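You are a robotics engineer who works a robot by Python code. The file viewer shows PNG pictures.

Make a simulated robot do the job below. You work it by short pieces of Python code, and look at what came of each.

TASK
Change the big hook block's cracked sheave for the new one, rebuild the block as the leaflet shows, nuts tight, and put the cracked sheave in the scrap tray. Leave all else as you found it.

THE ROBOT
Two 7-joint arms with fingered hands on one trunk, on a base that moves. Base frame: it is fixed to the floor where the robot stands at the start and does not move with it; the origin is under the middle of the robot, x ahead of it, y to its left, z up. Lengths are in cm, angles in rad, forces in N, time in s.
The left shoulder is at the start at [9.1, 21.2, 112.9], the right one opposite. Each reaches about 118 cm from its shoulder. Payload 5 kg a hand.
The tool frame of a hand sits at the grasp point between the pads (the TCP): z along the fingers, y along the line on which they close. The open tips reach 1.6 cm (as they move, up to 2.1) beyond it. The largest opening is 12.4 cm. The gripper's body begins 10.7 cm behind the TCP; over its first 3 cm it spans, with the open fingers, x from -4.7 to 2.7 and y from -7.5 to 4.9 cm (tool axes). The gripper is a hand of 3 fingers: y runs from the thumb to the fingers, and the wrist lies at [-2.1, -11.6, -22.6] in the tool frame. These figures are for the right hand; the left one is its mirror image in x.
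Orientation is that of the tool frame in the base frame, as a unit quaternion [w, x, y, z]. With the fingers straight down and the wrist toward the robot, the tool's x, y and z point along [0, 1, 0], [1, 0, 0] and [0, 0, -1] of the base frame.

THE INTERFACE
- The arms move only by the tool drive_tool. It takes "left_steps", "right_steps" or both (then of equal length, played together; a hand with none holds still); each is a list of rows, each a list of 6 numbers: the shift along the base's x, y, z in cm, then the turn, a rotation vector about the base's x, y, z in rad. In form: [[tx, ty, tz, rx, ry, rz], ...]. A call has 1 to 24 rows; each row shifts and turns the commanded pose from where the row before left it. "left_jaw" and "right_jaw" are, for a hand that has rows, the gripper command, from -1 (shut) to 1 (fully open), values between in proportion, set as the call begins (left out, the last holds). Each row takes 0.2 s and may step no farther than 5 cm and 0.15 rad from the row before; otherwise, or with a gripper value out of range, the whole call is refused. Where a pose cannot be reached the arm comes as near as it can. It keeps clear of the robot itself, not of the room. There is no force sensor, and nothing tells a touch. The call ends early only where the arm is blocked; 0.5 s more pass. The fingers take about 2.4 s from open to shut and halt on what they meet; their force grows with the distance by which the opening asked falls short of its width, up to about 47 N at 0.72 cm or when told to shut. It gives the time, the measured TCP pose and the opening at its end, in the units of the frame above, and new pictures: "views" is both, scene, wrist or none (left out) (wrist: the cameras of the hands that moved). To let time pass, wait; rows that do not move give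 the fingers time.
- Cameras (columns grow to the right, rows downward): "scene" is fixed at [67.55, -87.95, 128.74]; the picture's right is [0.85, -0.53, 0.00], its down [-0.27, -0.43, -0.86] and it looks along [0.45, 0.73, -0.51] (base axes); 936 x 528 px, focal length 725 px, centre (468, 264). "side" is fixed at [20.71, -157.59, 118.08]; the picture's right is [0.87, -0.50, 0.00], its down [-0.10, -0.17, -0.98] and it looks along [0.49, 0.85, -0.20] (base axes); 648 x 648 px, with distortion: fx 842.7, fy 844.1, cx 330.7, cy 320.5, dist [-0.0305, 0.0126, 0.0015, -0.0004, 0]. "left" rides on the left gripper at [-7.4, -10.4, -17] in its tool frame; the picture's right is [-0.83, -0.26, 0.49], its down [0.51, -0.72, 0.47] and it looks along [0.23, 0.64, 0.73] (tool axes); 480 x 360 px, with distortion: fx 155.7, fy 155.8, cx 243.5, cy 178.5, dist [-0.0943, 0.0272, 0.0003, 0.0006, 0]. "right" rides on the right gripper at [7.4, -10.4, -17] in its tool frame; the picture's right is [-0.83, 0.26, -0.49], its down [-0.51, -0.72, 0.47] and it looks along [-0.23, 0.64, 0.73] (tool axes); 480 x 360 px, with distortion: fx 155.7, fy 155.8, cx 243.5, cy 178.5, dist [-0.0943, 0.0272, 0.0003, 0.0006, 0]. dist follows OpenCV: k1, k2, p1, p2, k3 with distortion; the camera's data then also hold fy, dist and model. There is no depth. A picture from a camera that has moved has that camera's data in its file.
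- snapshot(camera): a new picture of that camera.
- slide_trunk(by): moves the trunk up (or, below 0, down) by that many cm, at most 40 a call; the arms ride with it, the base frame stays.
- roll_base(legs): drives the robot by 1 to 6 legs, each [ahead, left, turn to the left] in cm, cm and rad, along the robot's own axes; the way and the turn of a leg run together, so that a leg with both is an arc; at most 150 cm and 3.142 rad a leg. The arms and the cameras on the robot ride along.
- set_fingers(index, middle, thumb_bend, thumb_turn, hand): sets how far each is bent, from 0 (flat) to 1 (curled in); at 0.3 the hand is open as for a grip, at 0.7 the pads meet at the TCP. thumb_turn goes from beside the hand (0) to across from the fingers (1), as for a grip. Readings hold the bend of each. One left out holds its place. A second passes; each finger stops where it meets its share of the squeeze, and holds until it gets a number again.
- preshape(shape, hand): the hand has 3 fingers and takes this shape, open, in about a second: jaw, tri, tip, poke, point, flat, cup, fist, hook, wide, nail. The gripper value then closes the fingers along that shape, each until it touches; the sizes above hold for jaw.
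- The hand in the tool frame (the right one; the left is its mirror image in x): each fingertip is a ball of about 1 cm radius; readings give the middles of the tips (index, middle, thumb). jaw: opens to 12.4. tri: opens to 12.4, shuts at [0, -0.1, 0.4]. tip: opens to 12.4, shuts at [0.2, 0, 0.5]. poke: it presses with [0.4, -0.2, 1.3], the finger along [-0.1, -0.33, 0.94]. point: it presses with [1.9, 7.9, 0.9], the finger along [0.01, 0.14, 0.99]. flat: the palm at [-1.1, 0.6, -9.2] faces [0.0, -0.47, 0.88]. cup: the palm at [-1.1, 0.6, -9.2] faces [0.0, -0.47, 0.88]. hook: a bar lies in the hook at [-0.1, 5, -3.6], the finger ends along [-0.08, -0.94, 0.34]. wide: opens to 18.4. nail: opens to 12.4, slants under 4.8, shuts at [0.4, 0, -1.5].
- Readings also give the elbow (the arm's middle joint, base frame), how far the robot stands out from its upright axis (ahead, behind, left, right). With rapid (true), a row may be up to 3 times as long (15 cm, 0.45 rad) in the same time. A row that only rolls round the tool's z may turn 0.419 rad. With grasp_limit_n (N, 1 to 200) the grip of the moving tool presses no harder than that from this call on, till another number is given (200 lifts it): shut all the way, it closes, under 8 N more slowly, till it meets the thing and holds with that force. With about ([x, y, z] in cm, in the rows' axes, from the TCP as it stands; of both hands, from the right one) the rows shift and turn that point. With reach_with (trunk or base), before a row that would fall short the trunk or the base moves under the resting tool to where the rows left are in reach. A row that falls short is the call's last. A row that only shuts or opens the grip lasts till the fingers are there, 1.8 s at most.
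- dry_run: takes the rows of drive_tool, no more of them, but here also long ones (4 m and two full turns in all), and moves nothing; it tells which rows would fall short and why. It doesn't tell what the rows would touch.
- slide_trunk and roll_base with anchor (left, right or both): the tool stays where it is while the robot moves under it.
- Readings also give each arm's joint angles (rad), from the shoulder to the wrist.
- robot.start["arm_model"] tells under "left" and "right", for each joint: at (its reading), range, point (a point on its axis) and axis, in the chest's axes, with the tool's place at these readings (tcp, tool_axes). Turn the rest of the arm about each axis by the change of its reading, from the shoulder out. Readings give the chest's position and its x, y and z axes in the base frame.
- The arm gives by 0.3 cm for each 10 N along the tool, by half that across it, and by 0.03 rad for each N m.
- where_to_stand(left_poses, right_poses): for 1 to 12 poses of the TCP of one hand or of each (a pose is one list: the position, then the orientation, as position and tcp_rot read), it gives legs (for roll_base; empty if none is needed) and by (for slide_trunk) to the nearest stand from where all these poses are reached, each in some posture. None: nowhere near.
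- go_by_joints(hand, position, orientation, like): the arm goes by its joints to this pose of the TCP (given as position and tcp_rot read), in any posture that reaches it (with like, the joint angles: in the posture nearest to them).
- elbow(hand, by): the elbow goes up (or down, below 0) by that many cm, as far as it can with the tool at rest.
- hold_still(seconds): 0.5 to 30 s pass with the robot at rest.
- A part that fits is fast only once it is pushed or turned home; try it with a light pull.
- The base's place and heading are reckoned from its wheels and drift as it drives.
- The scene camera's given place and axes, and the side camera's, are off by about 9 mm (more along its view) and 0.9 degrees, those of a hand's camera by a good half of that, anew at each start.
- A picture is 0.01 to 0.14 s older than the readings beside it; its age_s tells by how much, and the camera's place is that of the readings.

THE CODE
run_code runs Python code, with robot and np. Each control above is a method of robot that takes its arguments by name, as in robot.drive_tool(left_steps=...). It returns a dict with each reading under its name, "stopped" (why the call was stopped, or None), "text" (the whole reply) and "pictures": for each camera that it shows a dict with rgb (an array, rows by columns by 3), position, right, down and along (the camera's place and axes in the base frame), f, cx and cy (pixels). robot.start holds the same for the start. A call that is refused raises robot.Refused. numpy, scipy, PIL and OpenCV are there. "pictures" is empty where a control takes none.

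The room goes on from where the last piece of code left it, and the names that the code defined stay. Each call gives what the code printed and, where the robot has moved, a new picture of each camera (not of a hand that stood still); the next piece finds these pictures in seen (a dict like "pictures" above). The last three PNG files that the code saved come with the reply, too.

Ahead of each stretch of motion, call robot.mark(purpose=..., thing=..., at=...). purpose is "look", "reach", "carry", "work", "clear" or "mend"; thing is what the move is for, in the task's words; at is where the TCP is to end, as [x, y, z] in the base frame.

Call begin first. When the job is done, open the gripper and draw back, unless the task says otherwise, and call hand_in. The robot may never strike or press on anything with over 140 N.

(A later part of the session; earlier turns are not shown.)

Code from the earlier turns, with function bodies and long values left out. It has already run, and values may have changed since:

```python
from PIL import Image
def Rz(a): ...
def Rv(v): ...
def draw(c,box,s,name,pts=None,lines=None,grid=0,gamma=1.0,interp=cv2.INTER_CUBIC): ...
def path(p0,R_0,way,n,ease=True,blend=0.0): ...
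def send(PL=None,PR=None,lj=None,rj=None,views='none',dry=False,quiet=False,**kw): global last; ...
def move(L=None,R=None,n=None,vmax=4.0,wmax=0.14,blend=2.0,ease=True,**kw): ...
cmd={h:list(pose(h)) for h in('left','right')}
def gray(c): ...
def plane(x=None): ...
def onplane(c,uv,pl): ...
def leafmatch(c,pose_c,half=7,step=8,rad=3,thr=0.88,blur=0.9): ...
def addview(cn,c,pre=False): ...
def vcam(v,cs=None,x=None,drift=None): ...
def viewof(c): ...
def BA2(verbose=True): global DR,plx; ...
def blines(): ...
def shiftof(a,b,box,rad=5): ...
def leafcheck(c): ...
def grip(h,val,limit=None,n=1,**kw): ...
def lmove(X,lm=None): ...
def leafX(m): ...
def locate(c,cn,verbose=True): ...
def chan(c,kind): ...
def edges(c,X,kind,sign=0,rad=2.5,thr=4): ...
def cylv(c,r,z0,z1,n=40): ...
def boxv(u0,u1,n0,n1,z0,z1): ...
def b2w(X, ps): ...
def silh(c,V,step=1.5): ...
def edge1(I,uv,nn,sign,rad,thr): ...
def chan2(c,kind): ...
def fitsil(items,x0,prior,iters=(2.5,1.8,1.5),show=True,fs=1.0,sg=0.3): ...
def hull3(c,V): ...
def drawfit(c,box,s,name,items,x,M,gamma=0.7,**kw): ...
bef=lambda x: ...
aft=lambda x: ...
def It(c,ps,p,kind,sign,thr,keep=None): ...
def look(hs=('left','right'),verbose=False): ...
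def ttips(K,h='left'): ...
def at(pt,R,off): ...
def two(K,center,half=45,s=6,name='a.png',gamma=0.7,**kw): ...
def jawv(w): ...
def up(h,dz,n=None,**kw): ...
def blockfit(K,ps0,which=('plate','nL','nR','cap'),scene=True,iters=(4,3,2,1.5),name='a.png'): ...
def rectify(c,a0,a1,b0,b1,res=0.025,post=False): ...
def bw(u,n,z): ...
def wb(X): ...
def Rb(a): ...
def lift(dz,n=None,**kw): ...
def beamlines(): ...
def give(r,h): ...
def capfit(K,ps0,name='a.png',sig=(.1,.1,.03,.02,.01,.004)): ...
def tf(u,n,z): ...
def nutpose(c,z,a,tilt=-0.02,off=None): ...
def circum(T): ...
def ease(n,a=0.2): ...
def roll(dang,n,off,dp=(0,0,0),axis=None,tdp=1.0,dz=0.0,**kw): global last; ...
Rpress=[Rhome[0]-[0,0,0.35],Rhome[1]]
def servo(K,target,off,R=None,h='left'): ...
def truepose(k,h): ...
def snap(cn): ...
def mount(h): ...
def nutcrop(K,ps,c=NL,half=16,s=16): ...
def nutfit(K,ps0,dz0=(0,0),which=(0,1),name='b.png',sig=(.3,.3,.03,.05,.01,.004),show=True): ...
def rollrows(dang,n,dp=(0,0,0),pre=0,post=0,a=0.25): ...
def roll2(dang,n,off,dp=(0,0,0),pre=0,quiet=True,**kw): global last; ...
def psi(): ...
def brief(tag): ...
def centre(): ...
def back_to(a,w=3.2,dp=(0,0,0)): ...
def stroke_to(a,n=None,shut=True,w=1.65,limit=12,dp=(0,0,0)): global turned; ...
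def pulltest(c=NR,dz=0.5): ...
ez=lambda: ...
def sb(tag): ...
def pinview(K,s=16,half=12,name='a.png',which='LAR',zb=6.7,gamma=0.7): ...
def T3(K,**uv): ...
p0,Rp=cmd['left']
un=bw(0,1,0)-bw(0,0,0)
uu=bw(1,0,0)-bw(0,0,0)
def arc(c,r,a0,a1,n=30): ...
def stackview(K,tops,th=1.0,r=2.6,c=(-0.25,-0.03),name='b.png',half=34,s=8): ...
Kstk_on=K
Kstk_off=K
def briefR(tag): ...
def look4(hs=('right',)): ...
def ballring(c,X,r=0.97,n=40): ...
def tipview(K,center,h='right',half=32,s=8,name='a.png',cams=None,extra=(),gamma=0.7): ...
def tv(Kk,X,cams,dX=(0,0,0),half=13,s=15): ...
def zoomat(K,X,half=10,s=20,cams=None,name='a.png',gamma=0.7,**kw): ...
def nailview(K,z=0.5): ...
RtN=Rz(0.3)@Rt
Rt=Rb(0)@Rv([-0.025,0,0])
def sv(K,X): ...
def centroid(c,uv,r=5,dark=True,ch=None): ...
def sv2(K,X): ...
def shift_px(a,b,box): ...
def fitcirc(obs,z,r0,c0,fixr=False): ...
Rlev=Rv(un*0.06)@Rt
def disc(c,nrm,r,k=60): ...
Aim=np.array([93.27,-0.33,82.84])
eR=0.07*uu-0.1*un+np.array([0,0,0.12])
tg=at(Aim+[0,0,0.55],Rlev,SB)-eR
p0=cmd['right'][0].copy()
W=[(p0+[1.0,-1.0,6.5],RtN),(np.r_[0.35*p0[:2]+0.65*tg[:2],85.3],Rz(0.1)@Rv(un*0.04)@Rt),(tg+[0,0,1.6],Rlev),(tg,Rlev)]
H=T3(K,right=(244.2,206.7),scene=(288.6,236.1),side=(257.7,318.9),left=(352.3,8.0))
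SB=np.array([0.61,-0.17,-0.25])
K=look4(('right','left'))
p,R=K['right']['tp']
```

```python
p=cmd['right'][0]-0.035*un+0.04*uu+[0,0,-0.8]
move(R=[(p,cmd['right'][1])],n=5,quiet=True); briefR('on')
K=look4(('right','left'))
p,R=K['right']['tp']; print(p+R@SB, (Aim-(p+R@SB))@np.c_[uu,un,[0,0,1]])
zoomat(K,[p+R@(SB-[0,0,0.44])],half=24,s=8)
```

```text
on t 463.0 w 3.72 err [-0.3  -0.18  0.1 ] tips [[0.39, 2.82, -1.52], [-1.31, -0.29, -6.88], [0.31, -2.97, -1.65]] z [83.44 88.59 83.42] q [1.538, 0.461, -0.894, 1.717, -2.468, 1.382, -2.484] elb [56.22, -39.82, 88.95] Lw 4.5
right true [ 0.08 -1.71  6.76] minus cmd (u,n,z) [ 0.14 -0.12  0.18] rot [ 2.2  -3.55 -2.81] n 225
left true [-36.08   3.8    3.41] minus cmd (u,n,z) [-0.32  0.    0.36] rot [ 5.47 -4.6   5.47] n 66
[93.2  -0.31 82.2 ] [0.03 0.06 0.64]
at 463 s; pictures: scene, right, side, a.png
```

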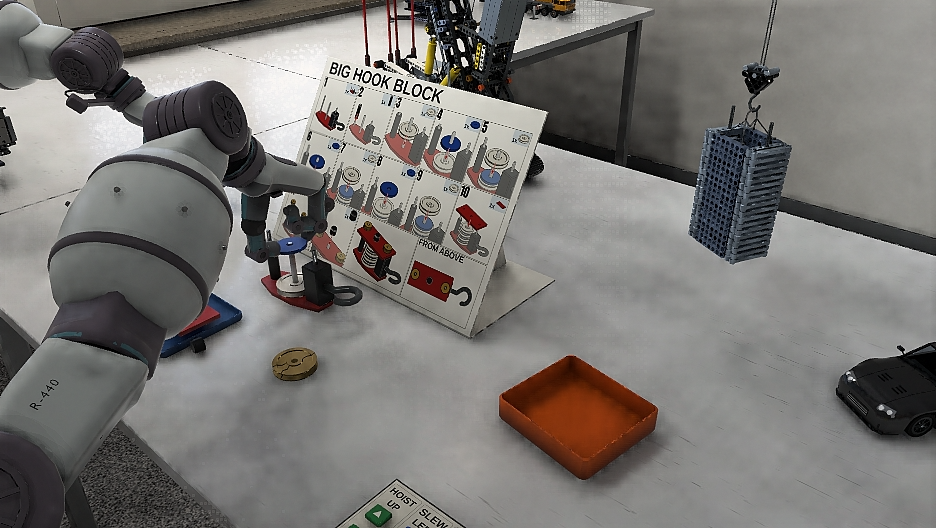

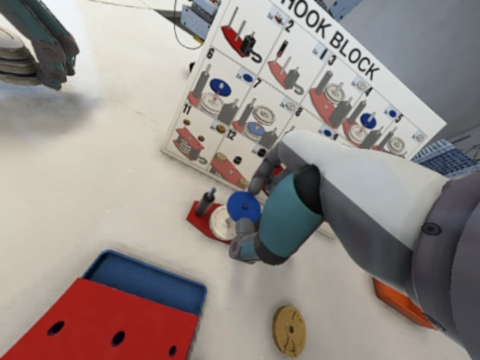

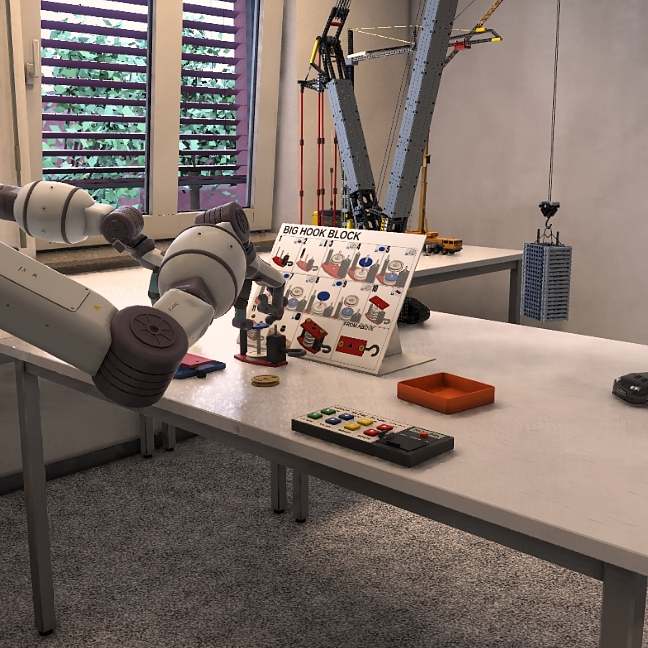

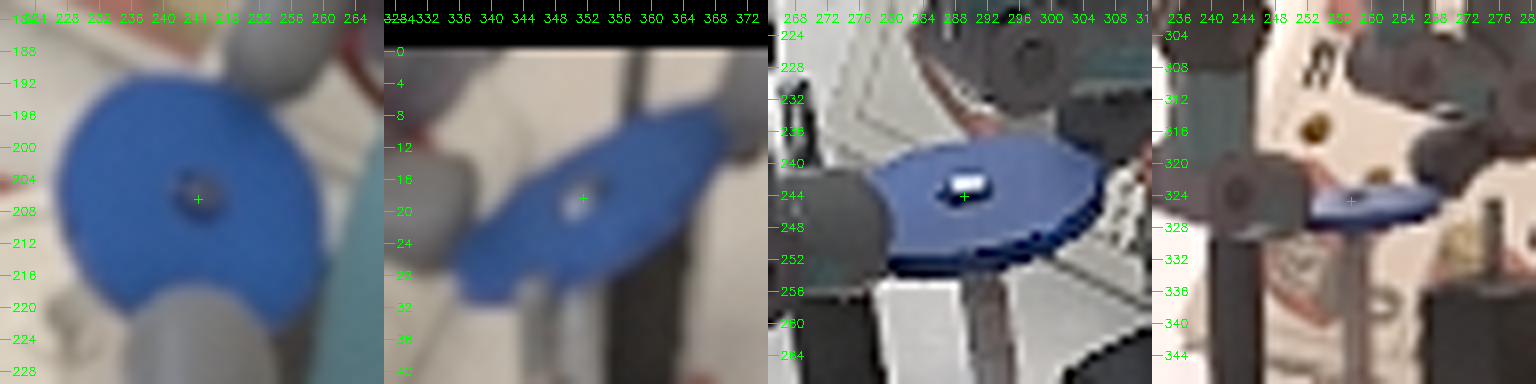

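```python
p=cmd['right'][0]+0.04*un+[0,0,-5.42]
move(R=[(p,cmd['right'][1])],n=12,quiet=True); briefR('down')
K=look4(('right','left'))
p,R=K['right']['tp']; print(p+R@SB, (Aim-(p+R@SB))@np.c_[uu,un,[0,0,1]])
zoomat(K,[p+R@(SB-[0,0,0.44])],half=24,s=8)
for nm in ['Rpress','Rhome','stk_on','stk_off','plate_on','plate_off','plate_tray','nutRfree','nutLfree','trR_cmd','trL_cmd','S1_table']:
    v=globals()[nm]; print(nm,np.round(v[0],2),'blk',np.round(wb(v[0]),2),'axes(blk) x,y,z',np.round((np.c_[uu,un,[0,0,1]].T@v[1]).T,2).tolist())
```

```text
down t 465.7 w 3.72 err [-0.21 -0.26  0.1 ] tips [[0.39, 2.82, -1.52], [-1.31, -0.29, -6.88], [0.16, -3.02, -1.58]] z [78.02 83.17 77.92] q [1.48, 0.463, -0.918, 1.686, -2.515, 1.306, -2.487] elb [54.56, -40.15, 86.31] Lw 4.5
right true [ 0.06 -1.69  1.36] minus cmd (u,n,z) [ 0.13 -0.13  0.2 ] rot [ 1.66 -2.81 -2.89] n 290
left true [-36.09   3.8    3.42] minus cmd (u,n,z) [-0.33  0.    0.37] rot [ 5.48 -4.64  5.7 ] n 66
[93.23 -0.29 76.8 ] [0.01 0.01 6.04]
Rpress [95.45 -5.43 78.29] blk [5.16 0.07 3.21] axes(blk) x,y,z [[-0.51, 0.01, 0.87], [0.02, 1.0, 0.0], [-0.86, 0.02, -0.5]]
Rhome [95.45 -5.43 78.64] blk [5.15 0.07 3.56] axes(blk) x,y,z [[-0.51, 0.01, 0.87], [0.02, 1.0, 0.0], [-0.86, 0.02, -0.5]]
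stk_on [94.22 -0.93 77.98] blk [0.49 0.16 2.86] axes(blk) x,y,z [[-1.0, -0.0, 0.01], [0.0, 1.0, 0.02], [-0.0, 0.02, -1.0]]
stk_off [94.22 -0.93 84.68] blk [0.44 0.13 9.56] axes(blk) x,y,z [[-1.0, -0.0, 0.01], [0.0, 1.0, 0.02], [-0.0, 0.02, -1.0]]
plate_on [94.16 -1.19 81.74] blk [0.7  0.01 6.62] axes(blk) x,y,z [[-1.0, -0.0, 0.01], [0.0, 1.0, 0.02], [-0.0, 0.02, -1.0]]
plate_off [94.16 -1.19 84.54] blk [0.68 0.   9.42] axes(blk) x,y,z [[-1.0, -0.0, 0.01], [0.0, 1.0, 0.02], [-0.0, 0.02, -1.0]]
plate_tray [77.74  0.6  77.31] blk [ -5.59 -15.23   2.09] axes(blk) x,y,z [[-1.0, -0.0, 0.01], [0.0, 1.0, 0.02], [-0.0, 0.02, -1.0]]
nutRfree [95.29 -5.54 83.64] blk [ 5.17 -0.13  8.56] axes(blk) x,y,z [[-0.73, 0.68, -0.01], [0.68, 0.73, 0.02], [0.02, 0.01, -1.0]]
nutLfree [92.41  3.65 83.61] blk [-4.46 -0.32  8.45] axes(blk) x,y,z [[-0.73, 0.68, -0.01], [0.68, 0.73, 0.02], [0.02, 0.01, -1.0]]
trR_cmd [77.75 -1.75 76.44] blk [ -3.33 -15.88   1.23] axes(blk) x,y,z [[-0.73, 0.68, -0.01], [0.68, 0.73, 0.02], [0.02, 0.01, -1.0]]
trL_cmd [76.84  2.84 76.86] blk [ -7.99 -15.46   1.62] axes(blk) x,y,z [[-0.73, 0.68, -0.01], [0.68, 0.73, 0.02], [0.02, 0.01, -1.0]]
S1_table [ 87.31 -17.26  75.38] blk [ 14.25 -11.04   0.31] axes(blk) x,y,z [[-1.0, 0.0, 0.01], [0.0, 1.0, 0.02], [-0.0, 0.02, -1.0]]
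at 466 s; pictures: scene, right, side, a.png
```

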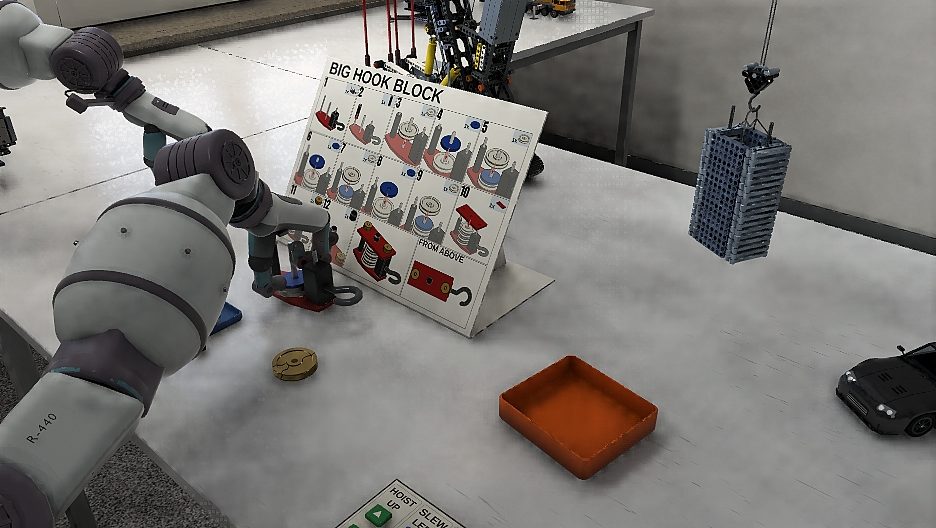

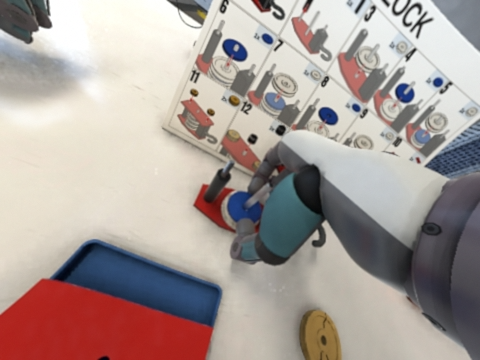

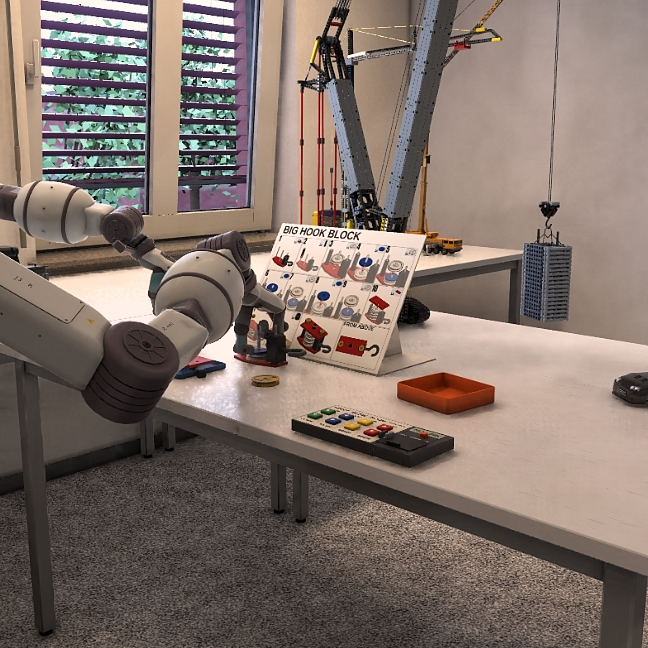

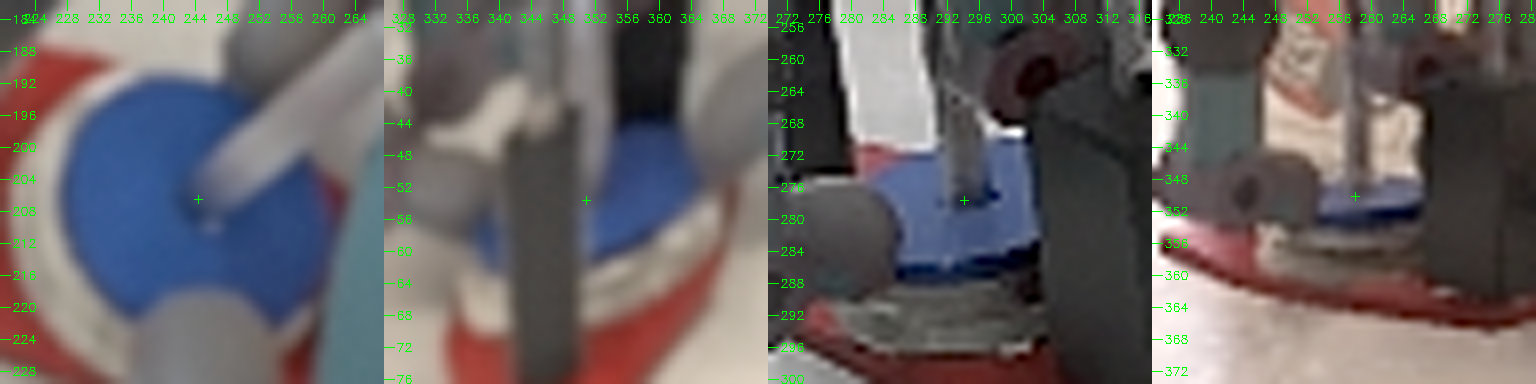

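```python
move(R=[(cmd['right'][0]+[0,0,-0.1],cmd['right'][1])],n=1,quiet=True); briefR('seat')
robot.mark(purpose='clear',thing='spacer',at=[float(v) for v in cmd['right'][0]+[0,0,9]])
grip('right',jawv(4.6),limit=5,quiet=True); briefR('open')
up('right',9.2,n=7,quiet=True); briefR('up')
Kup=look4(('right','left'))
zoomat(Kup,[Aim,Aim-4.54*uu+[0,0,0.55],Aim+5.0*uu+[0,0,0.55]],half=12,s=14)
for nm,KK in(('on',Kstk_on),('off',Kstk_off)):
    p,R=KK['left']['tp']; print(nm,wb(p),R.T@(bw(-0.3,0.03,2.0)-p),R.T@np.array([0,0,1.]))
```

```text
seat t 466.0 w 3.72 err [-0.21 -0.26  0.2 ] tips [[0.39, 2.82, -1.52], [-1.31, -0.29, -6.88], [0.16, -3.02, -1.58]] z [78.02 83.17 77.92] q [1.48, 0.463, -0.918, 1.686, -2.515, 1.304, -2.487] elb [54.56, -40.15, 86.31] Lw 4.5
open t 467.5 w 4.55 err [-0.28 -0.17  0.14] tips [[0.26, 3.29, -1.36], [-1.29, -0.47, -5.74], [0.27, -3.41, -1.57]] z [77.81 81.97 77.85] q [1.478, 0.463, -0.918, 1.686, -2.515, 1.302, -2.487] elb [54.56, -40.15, 86.31] Lw 4.5
up t 469.2 w 4.55 err [-0.12 -0.09  0.01] tips [[0.26, 3.29, -1.36], [-1.27, -0.38, -5.72], [0.27, -3.41, -1.57]] z [86.88 91.03 86.92] q [1.587, 0.459, -0.883, 1.726, -2.433, 1.429, -2.478] elb [57.39, -39.94, 90.81] Lw 4.5
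right true [ 0.09 -1.58 10.36] minus cmd (u,n,z) [ 0.16 -0.03  0.1 ] rot [ 2.98 -5.71 -3.01] n 171
left true [-36.07   3.8    3.41] minus cmd (u,n,z) [-0.32  0.    0.36] rot [ 5.21 -5.02  5.59] n 74
on [0.21 0.07 3.11] [ 0.52 -0.07  1.11] [ 0.01  0.02 -1.  ]
off [0.04 0.08 9.76] [ 0.35 -0.23  7.75] [ 0.01  0.02 -1.  ]
at 469 s; pictures: scene, right, side, a.png
```

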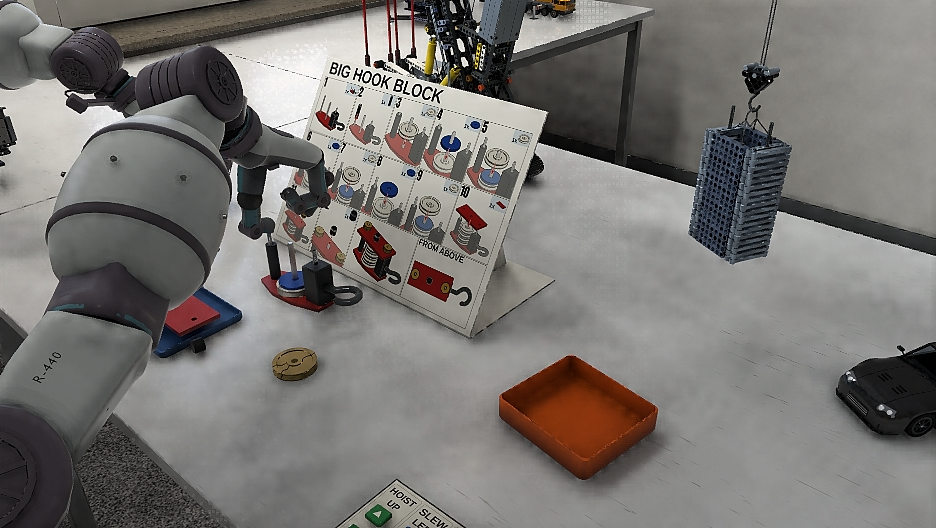

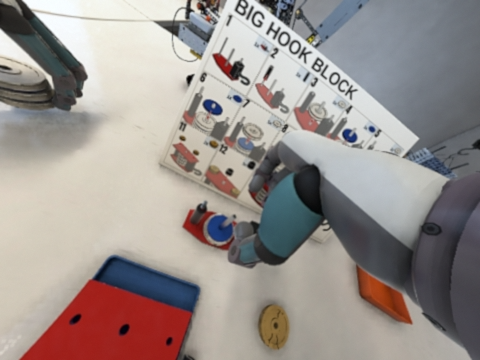

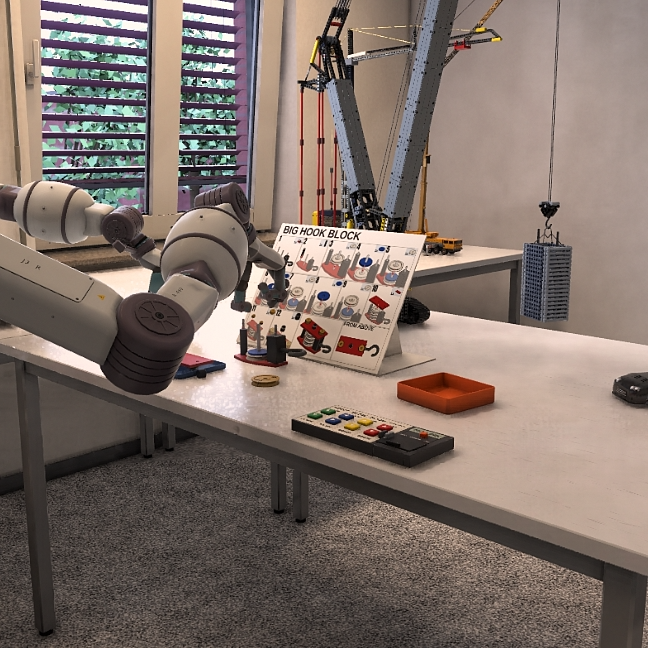

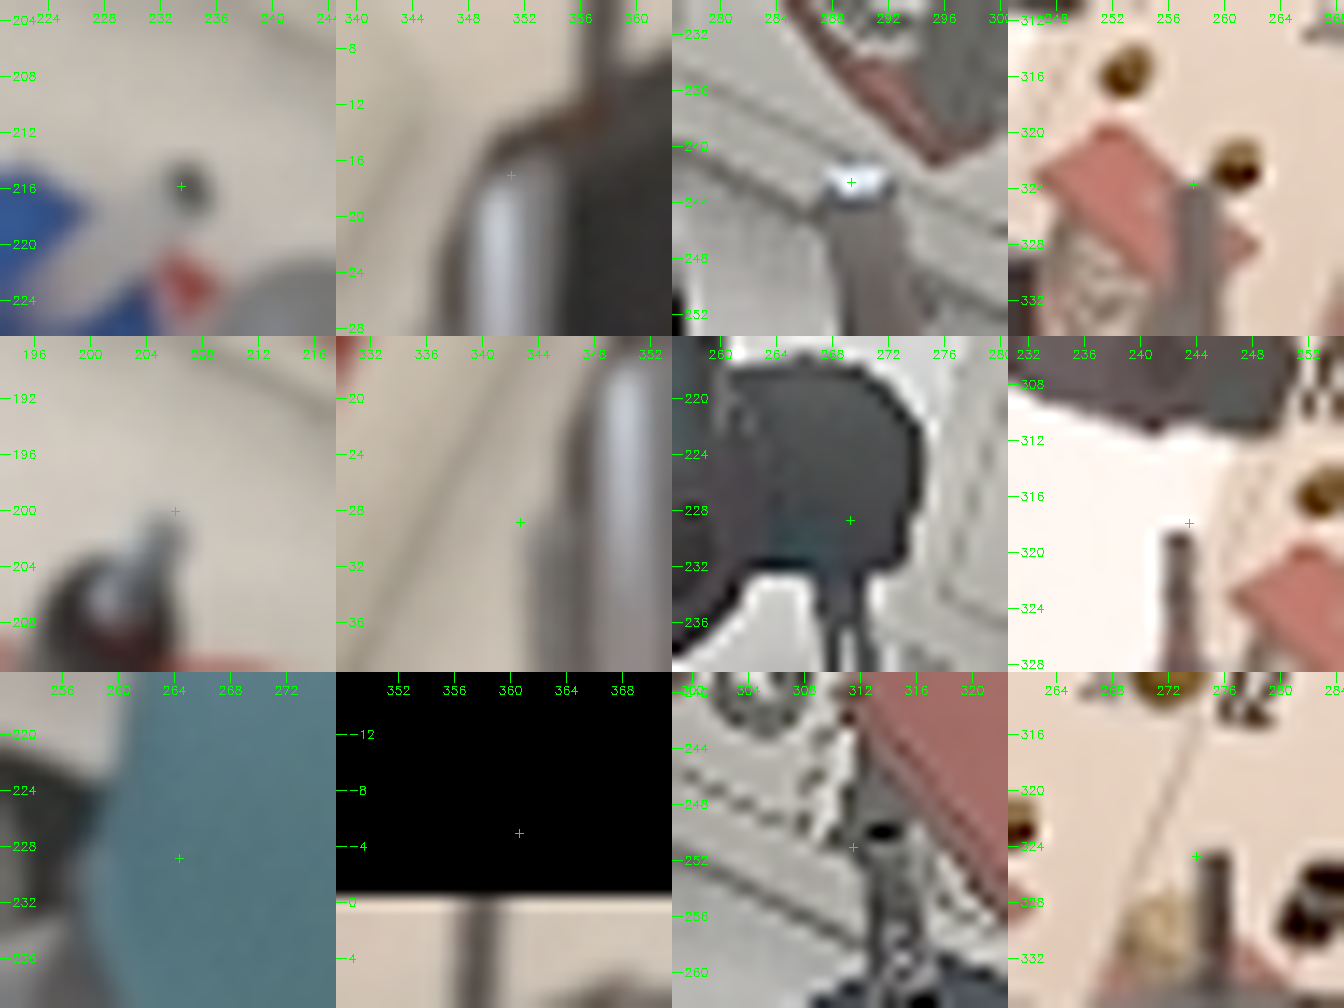

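```python
SL=T3(Kup,right=(205.4,201.4),side=(242.8,318.7),left=(345.2,28.6))
Aim=T3(Kup,right=(233.8,216.0),scene=(289.7,242.4),side=(257.8,323.6),left=(350.8,17.2))
d=Aim-SL; print('heading',np.arctan2(d[0],-d[1]),np.linalg.norm(d[:2]))
STB=np.array([0.45,-0.07,1.1])   # bottom hole of the stack in the left tool
eL=-0.3*uu+0.0*un+np.array([0,0,0.27])
tgL=at(Aim+[0,0,0.9],Rp,STB)-eL
hd=0.065
Rh=Rz(hd)@Rpress[1]
beamc=Aim+Rz(hd)@(5.39*uu+0.05*un); beamc[2]=Rpress[0][2]
stand=beamc-7.5*Rh[:,2]+[0,0,0.35]
print(wb(tgL),wb(stand))
WR=[(bw(5.5,-1.5,11.6),Rv(un*0.45)@Rt),(bw(11.0,-0.6,10.5),Rz(hd)@Rv(un*0.9)@Rt),(stand,Rh)]
WL=[(bw(-31,1.5,8.5),Rz(-0.6)@Rp),(bw(-20,-2.0,11.0),Rz(-0.3)@Rp),(bw(-6,-0.8,11.0),Rp),(tgL+[0,0,0.9],Rp),(tgL,Rp)]
PR=path(*cmd['right'],WR,14,True,2.0); PR=PR+[PR[-1]]*10
PL=path(*cmd['left'],WL,24,True,3.0)
send(PL,PR,dry=True)
print([np.round(wb(p),1).tolist() for p,_ in PL]); print([np.round(wb(p),1).tolist() for p,_ in PR[:14]])
```

```text
[91.77  3.92 83.32] blk [-4.89 -0.86  8.15] [[-0.0, 0.6], [-0.1, -0.1], [-0.6, 0.2]]
[93.3  -0.36 82.84] blk [-0.35 -0.58  7.71] [[-0.1, -0.2], [-0.1, 0.2], [0.1, 0.0], [0.1, -0.2]]
heading 0.343693431408756 4.538226704359352
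[ 0.39 -0.54  9.45] [11.51  0.11  7.35]
every row is in reach
left fingertips at the last pose, as now bent (base frame): [[96.4, -0.7, 84.3], [96.0, 1.7, 84.4], [90.2, -1.7, 84.4]]
right fingertips at the last pose, as now bent (base frame): [[100.5, -11.7, 83.4], [98.5, -17.1, 84.2], [94.2, -14.0, 83.5]]
[[-35.6, 4.2, 3.0], [-35.3, 4.0, 3.4], [-34.7, 3.7, 4.1], [-33.9, 3.2, 5.0], [-32.9, 2.6, 6.2], [-31.5, 1.9, 7.6], [-29.7, 1.1, 8.6], [-27.7, 0.5, 9.2], [-25.6, -0.2, 9.7], [-23.5, -0.9, 10.2], [-21.3, -1.5, 10.6], [-19.1, -1.8, 10.9], [-16.9, -1.7, 11.0], [-14.6, -1.5, 11.0], [-12.3, -1.3, 11.0], [-10.1, -1.1, 11.0], [-7.8, -1.0, 11.0], [-5.5, -0.8, 10.9], [-3.4, -0.7, 10.7], [-1.8, -0.6, 10.5], [-0.6, -0.6, 10.3], [0.2, -0.5, 10.1], [0.4, -0.5, 9.6], [0.4, -0.5, 9.4]]
[[0.2, -0.4, 10.3], [0.8, -0.5, 10.5], [1.7, -0.7, 10.7], [3.0, -1.0, 11.0], [4.3, -1.2, 11.3], [5.6, -1.4, 11.5], [6.7, -1.3, 11.4], [7.9, -1.1, 11.1], [9.0, -0.9, 10.9], [10.1, -0.7, 10.7], [11.0, -0.5, 9.9], [11.3, -0.2, 8.6], [11.5, 0.0, 7.7], [11.5, 0.1, 7.4]]
at 469 s; pictures: scene, side
```

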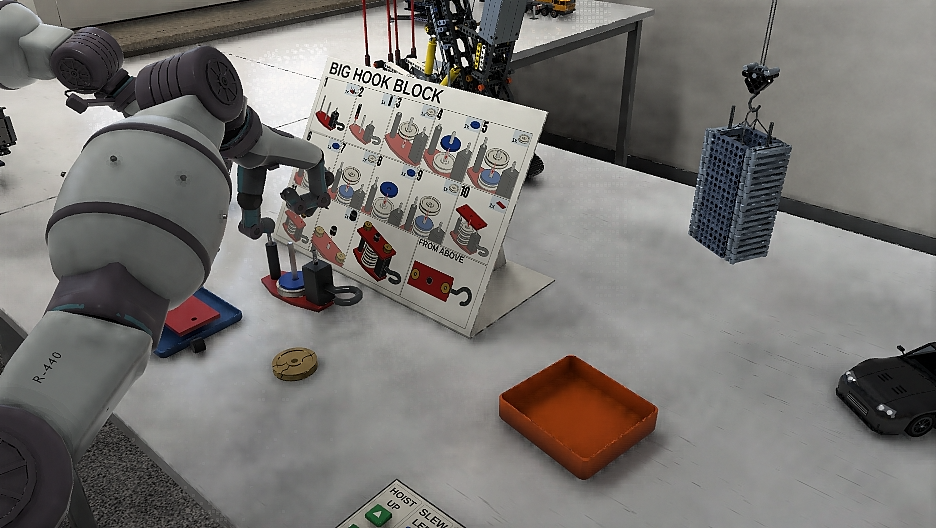

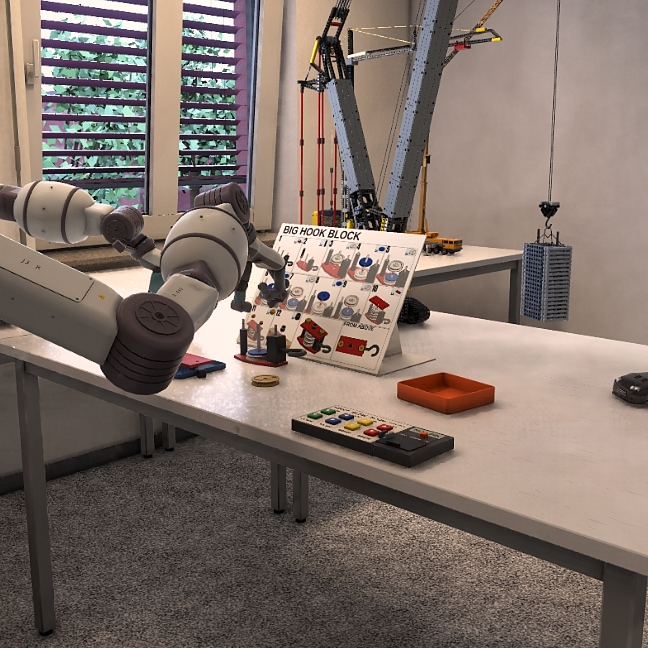

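```python
last=robot.preshape(shape='jaw',hand='right')
stand=stand-0.6*un
WR=[(bw(5.5,-1.7,11.6),Rv(un*0.45)@Rt),(bw(11.0,-1.0,10.5),Rz(hd)@Rv(un*0.9)@Rt),(stand,Rh)]
PR=path(*cmd['right'],WR,14,True,2.0); PR=PR+[PR[-1]]*10
robot.mark(purpose='carry',thing='upper sheaves and spacers',at=[float(v) for v in tgL-[0,0,6.5]])
send(PL,PR,rj=jawv(4.9),quiet=True); brief('L'); briefR('R')
K=look4(('left','right'))
p,R=K['left']['tp']; print(p+R@STB, (Aim-(p+R@STB))@np.c_[uu,un,[0,0,1]])
zoomat(K,[p+R@STB+[0,0,1.5]],half=32,s=6)
zoomat(K,[p+R@STB+[0,0,3.9],Aim],half=12,s=16,name='b.png')
```

```text
L t 475.4 w 4.5 err [-0.29  0.22  0.2 ] tips [[-0.86, 3.04, 0.49], [1.57, 3.38, 0.36], [-0.09, -3.21, 0.25]] z [9.23 9.36 9.32] q6 -1.529 elb 108.37
R t 475.4 w 4.84 err [-0.1  -0.11  0.12] tips [[0.88, 3.36, 0.53], [-1.58, 3.37, 0.46], [-0.04, -3.5, 0.39]] z [83.02 80.93 82.28] q [1.304, 0.494, -0.405, 1.314, -1.529, 1.161, -2.941] elb [49.65, -42.41, 82.48] Lw 4.5
left true [-0.02 -1.92  9.65] minus cmd (u,n,z) [-0.33 -0.15  0.23] rot [-0.37 -3.2  -1.06] n 235
right true [11.55 -2.02  7.37] minus cmd (u,n,z) [ 0.13 -0.06  0.12] rot [-4.7  -7.55 -1.31] n 200
[93.14 -0.38 83.7 ] [ 0.03  0.16 -0.86]
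at 475 s; pictures: scene, right, left, side, a.png, b.png
```

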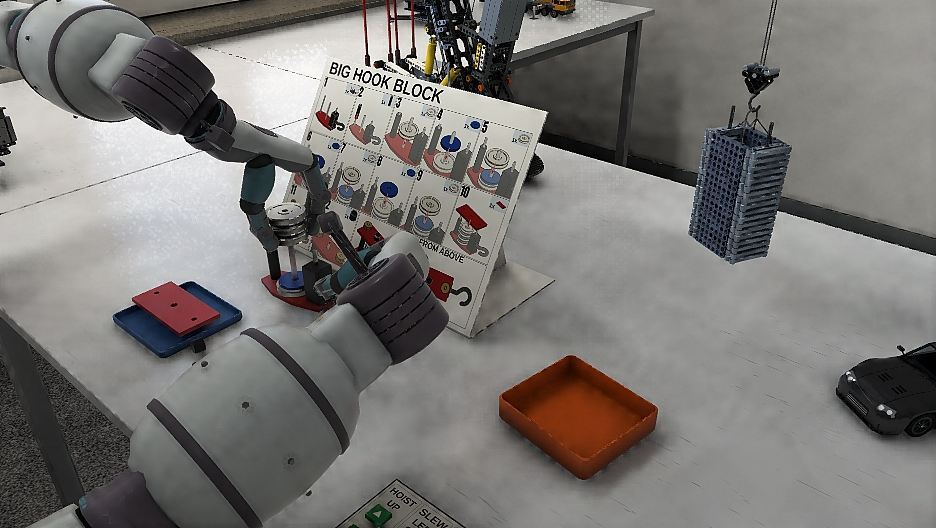

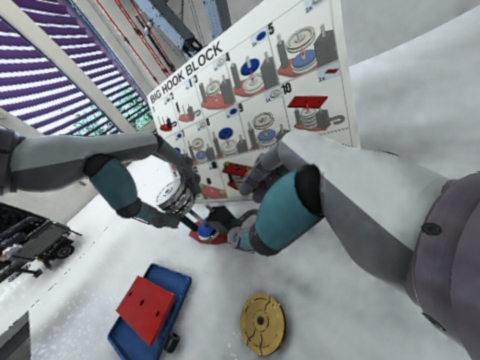

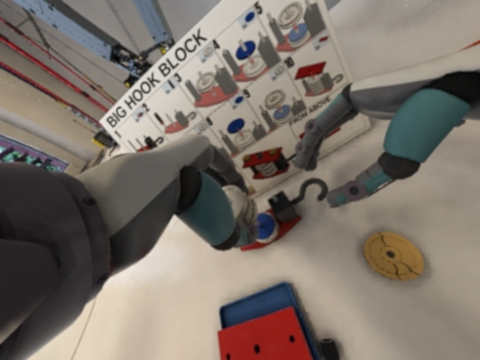

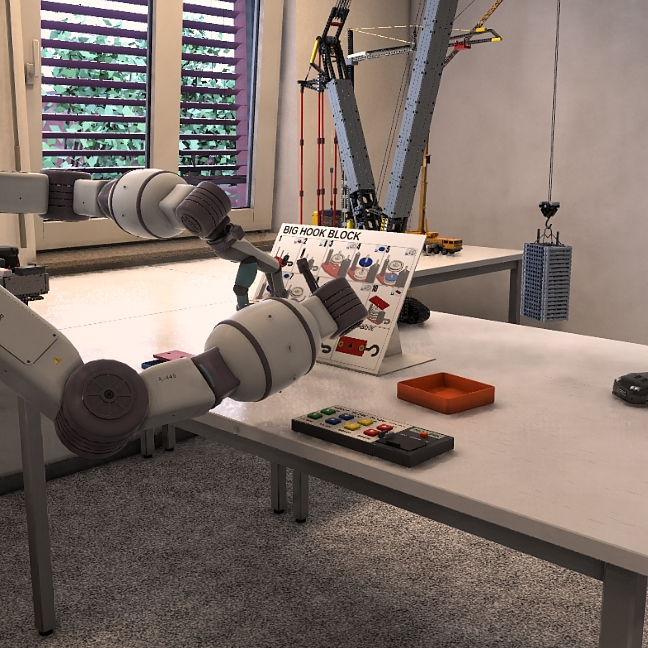

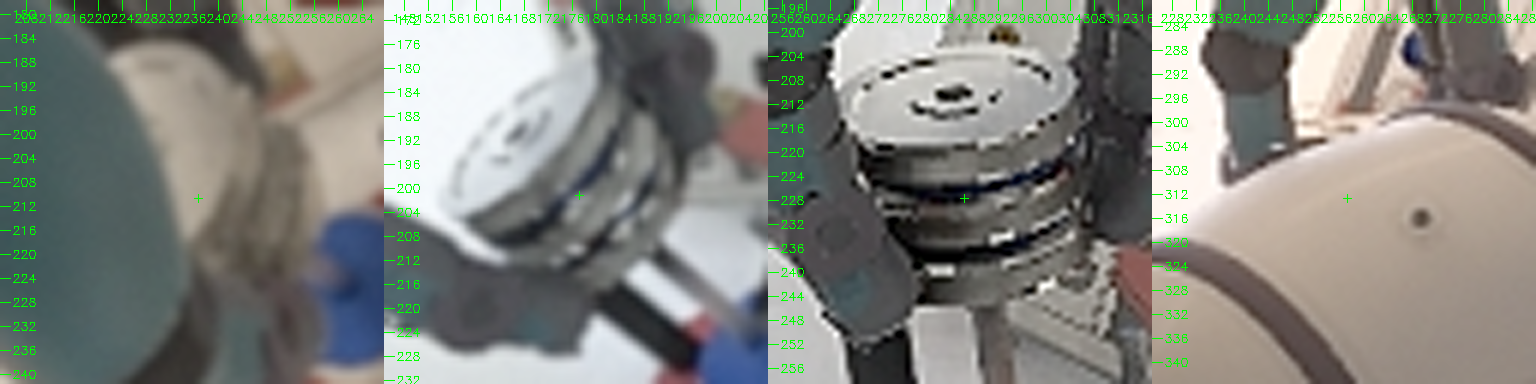

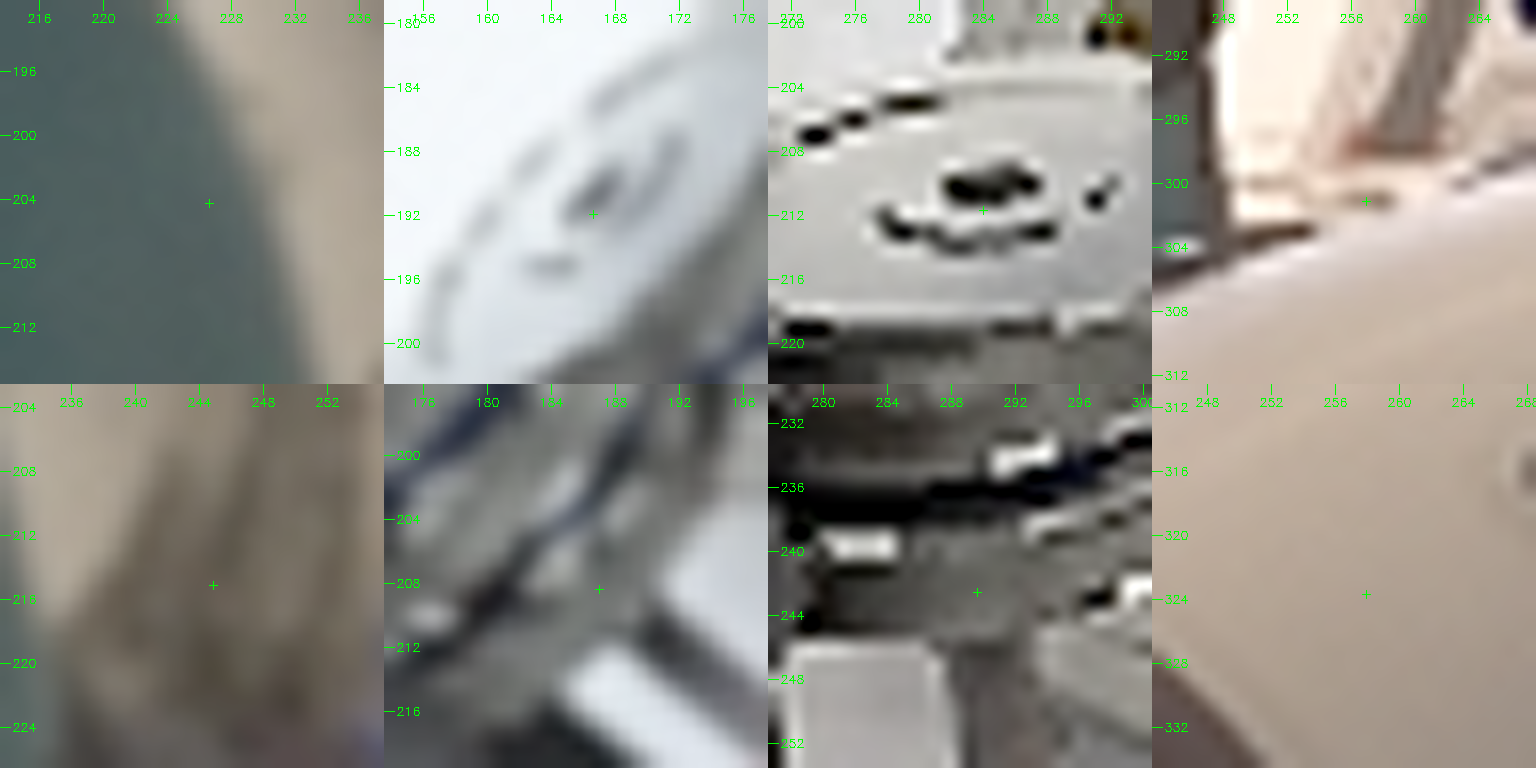

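```python
Kstk=K
def stacklines(Kx,off,r=2.62,tilt=(0,0)):
    p,R=Kx['left']['tp']; c=p+R@np.array(off); nrm=np.array([0,0,1.])+tilt[0]*uu+tilt[1]*un
    return [disc(c+nrm*z,nrm,r) for z in (0,1.0,1.45,2.45,2.9,3.9)]+[disc(c+nrm*3.9,nrm,0.42)]
ims=[]
for Kx in (Kstk_on,Kstk_off,Kstk):
    p,R=Kx['left']['tp']
    print(list(Kx.keys()))
    ims.append(two({k:Kx[k] for k in ('left','right','scene')},p+R@STB+[0,0,2],half=30,s=8,name=None,gamma=0.8))
Image.fromarray(np.vstack(ims)).save('a.png')
Image.fromarray(two({k:Kstk[k] for k in ('left','right','scene')},p+R@STB+[0,0,2],half=30,s=10,name=None,gamma=0.8,lines=stacklines(Kstk,STB))).save('b.png')
```

```text
['left', 'right', 'scene']
['left', 'right', 'scene']
['left', 'right', 'scene', 'side']
at 475 s; pictures: a.png, b.png
```

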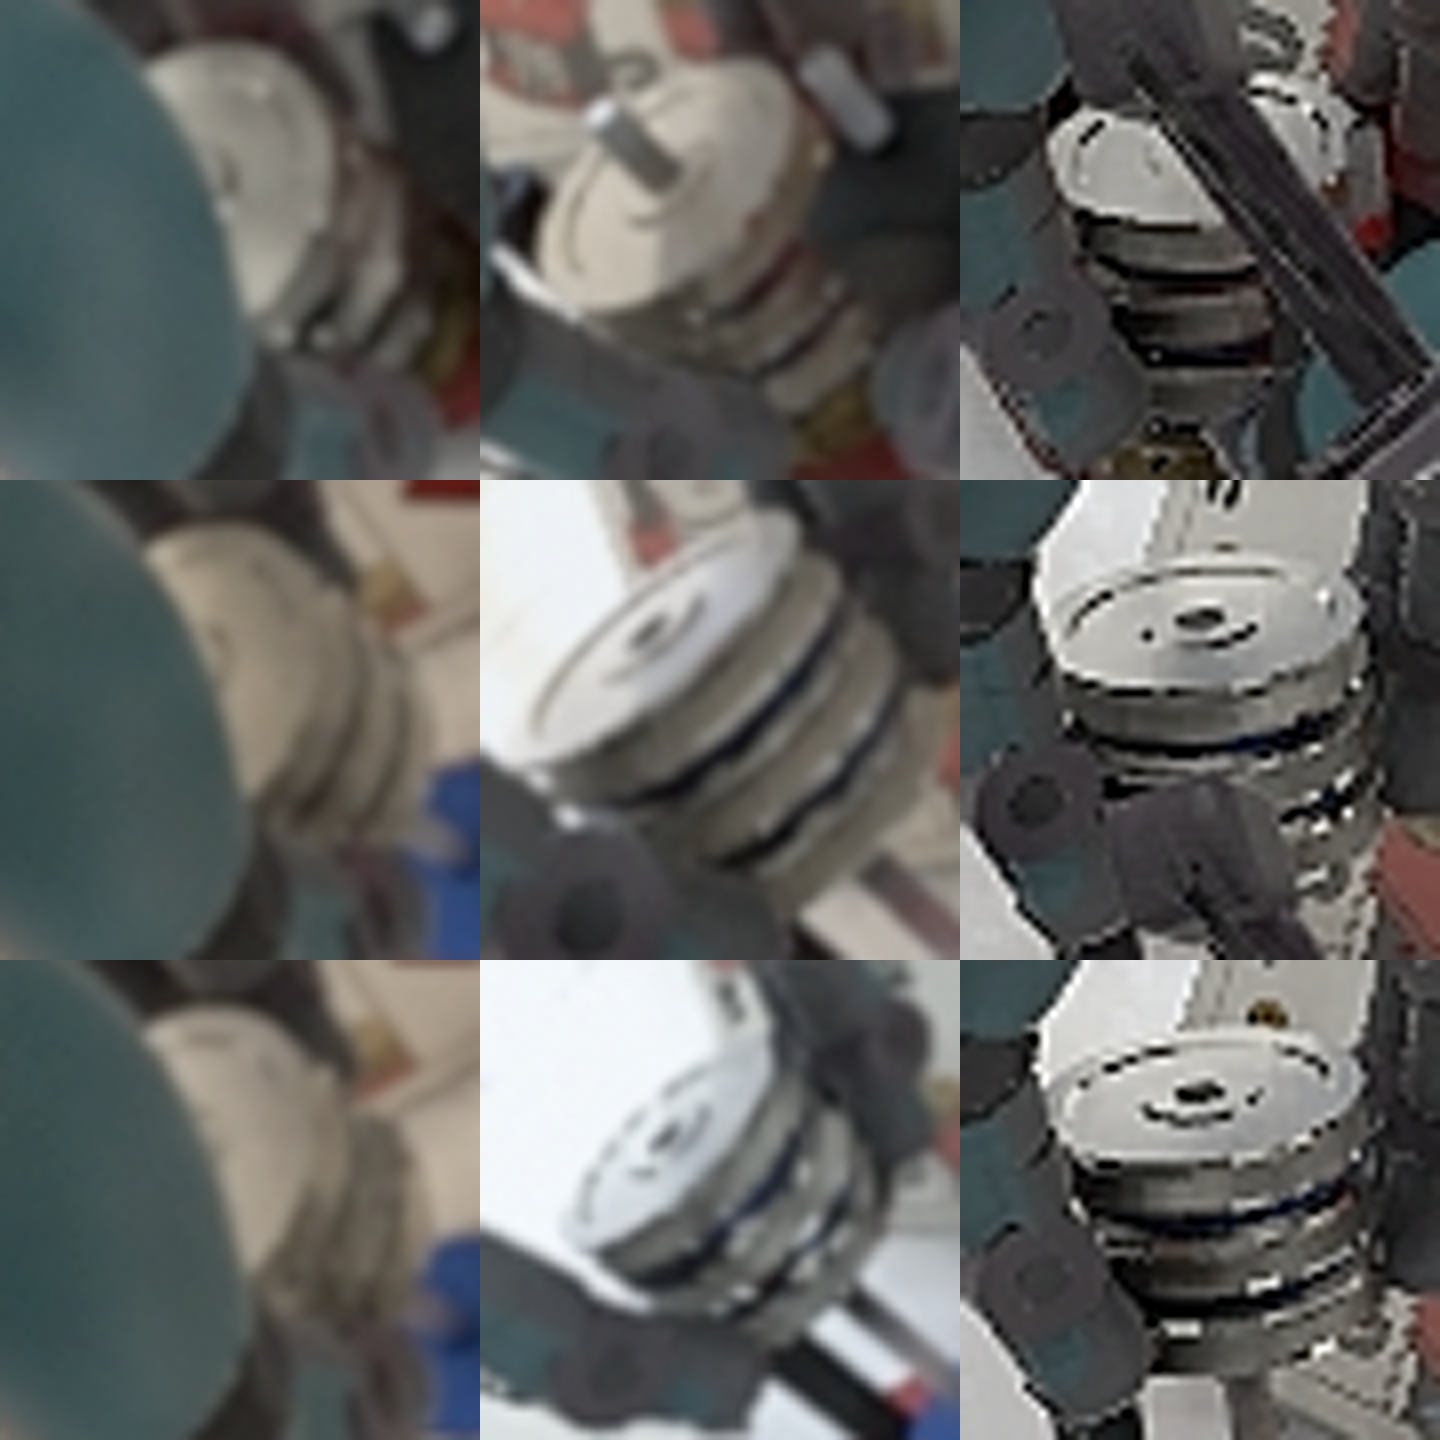

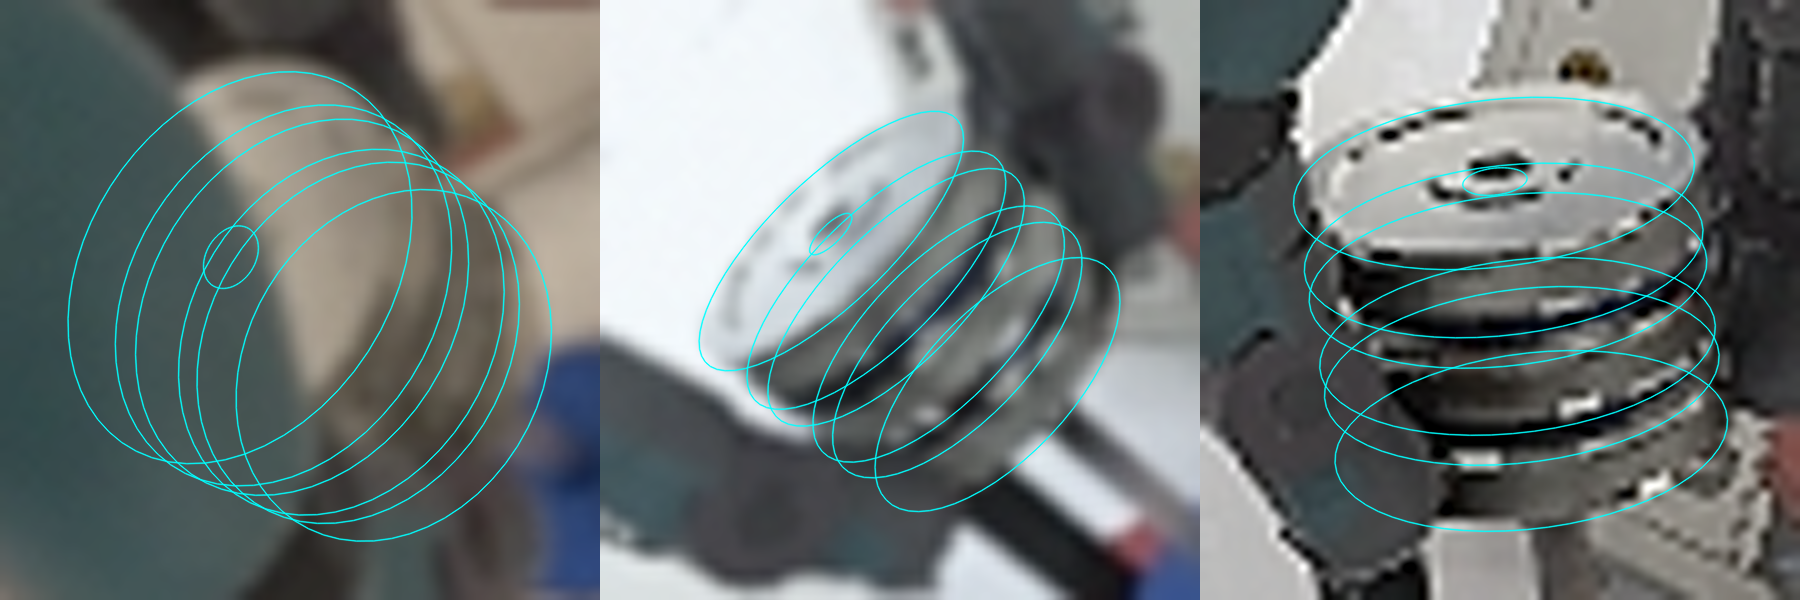

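```python
def crop3(Kx,X,cams,half=10,s=15,lines=None):
    return two({k:Kx[k] for k in cams},X,half=half,s=s,name=None,gamma=0.8,grid=4,pts=np.atleast_2d(X),lines=lines or [])
rows=[]
for Kx,ax in((Kstk_on,bw(-0.3,0.03,7.7)),(Kstk_off,bw(-0.3,0.03,7.7)),(Kstk,Aim)):
    h=0.065 if Kx is Kstk else 0
    sr=ax+Rz(h)@(5.0*uu)+[0,0,0.45]
    p,R=Kx['left']['tp']
    top=p+R@STB+[0,0,3.9]
    rows.append(np.hstack([crop3(Kx,sr,('left','right')),crop3(Kx,ax if Kx is Kstk_on else top,('right','scene')),crop3(Kx,ax-[0,0,2.5],('left',))]))
Image.fromarray(np.vstack(rows)).save('a.png')
Image.fromarray(np.hstack([draw(Kx['left'],(216,180,262,232),12,None,gamma=0.8,grid=4) for Kx in (Kstk_on,Kstk_off,Kstk)])).save('b.png')
```

```text
at 475 s; pictures: a.png, b.png
```

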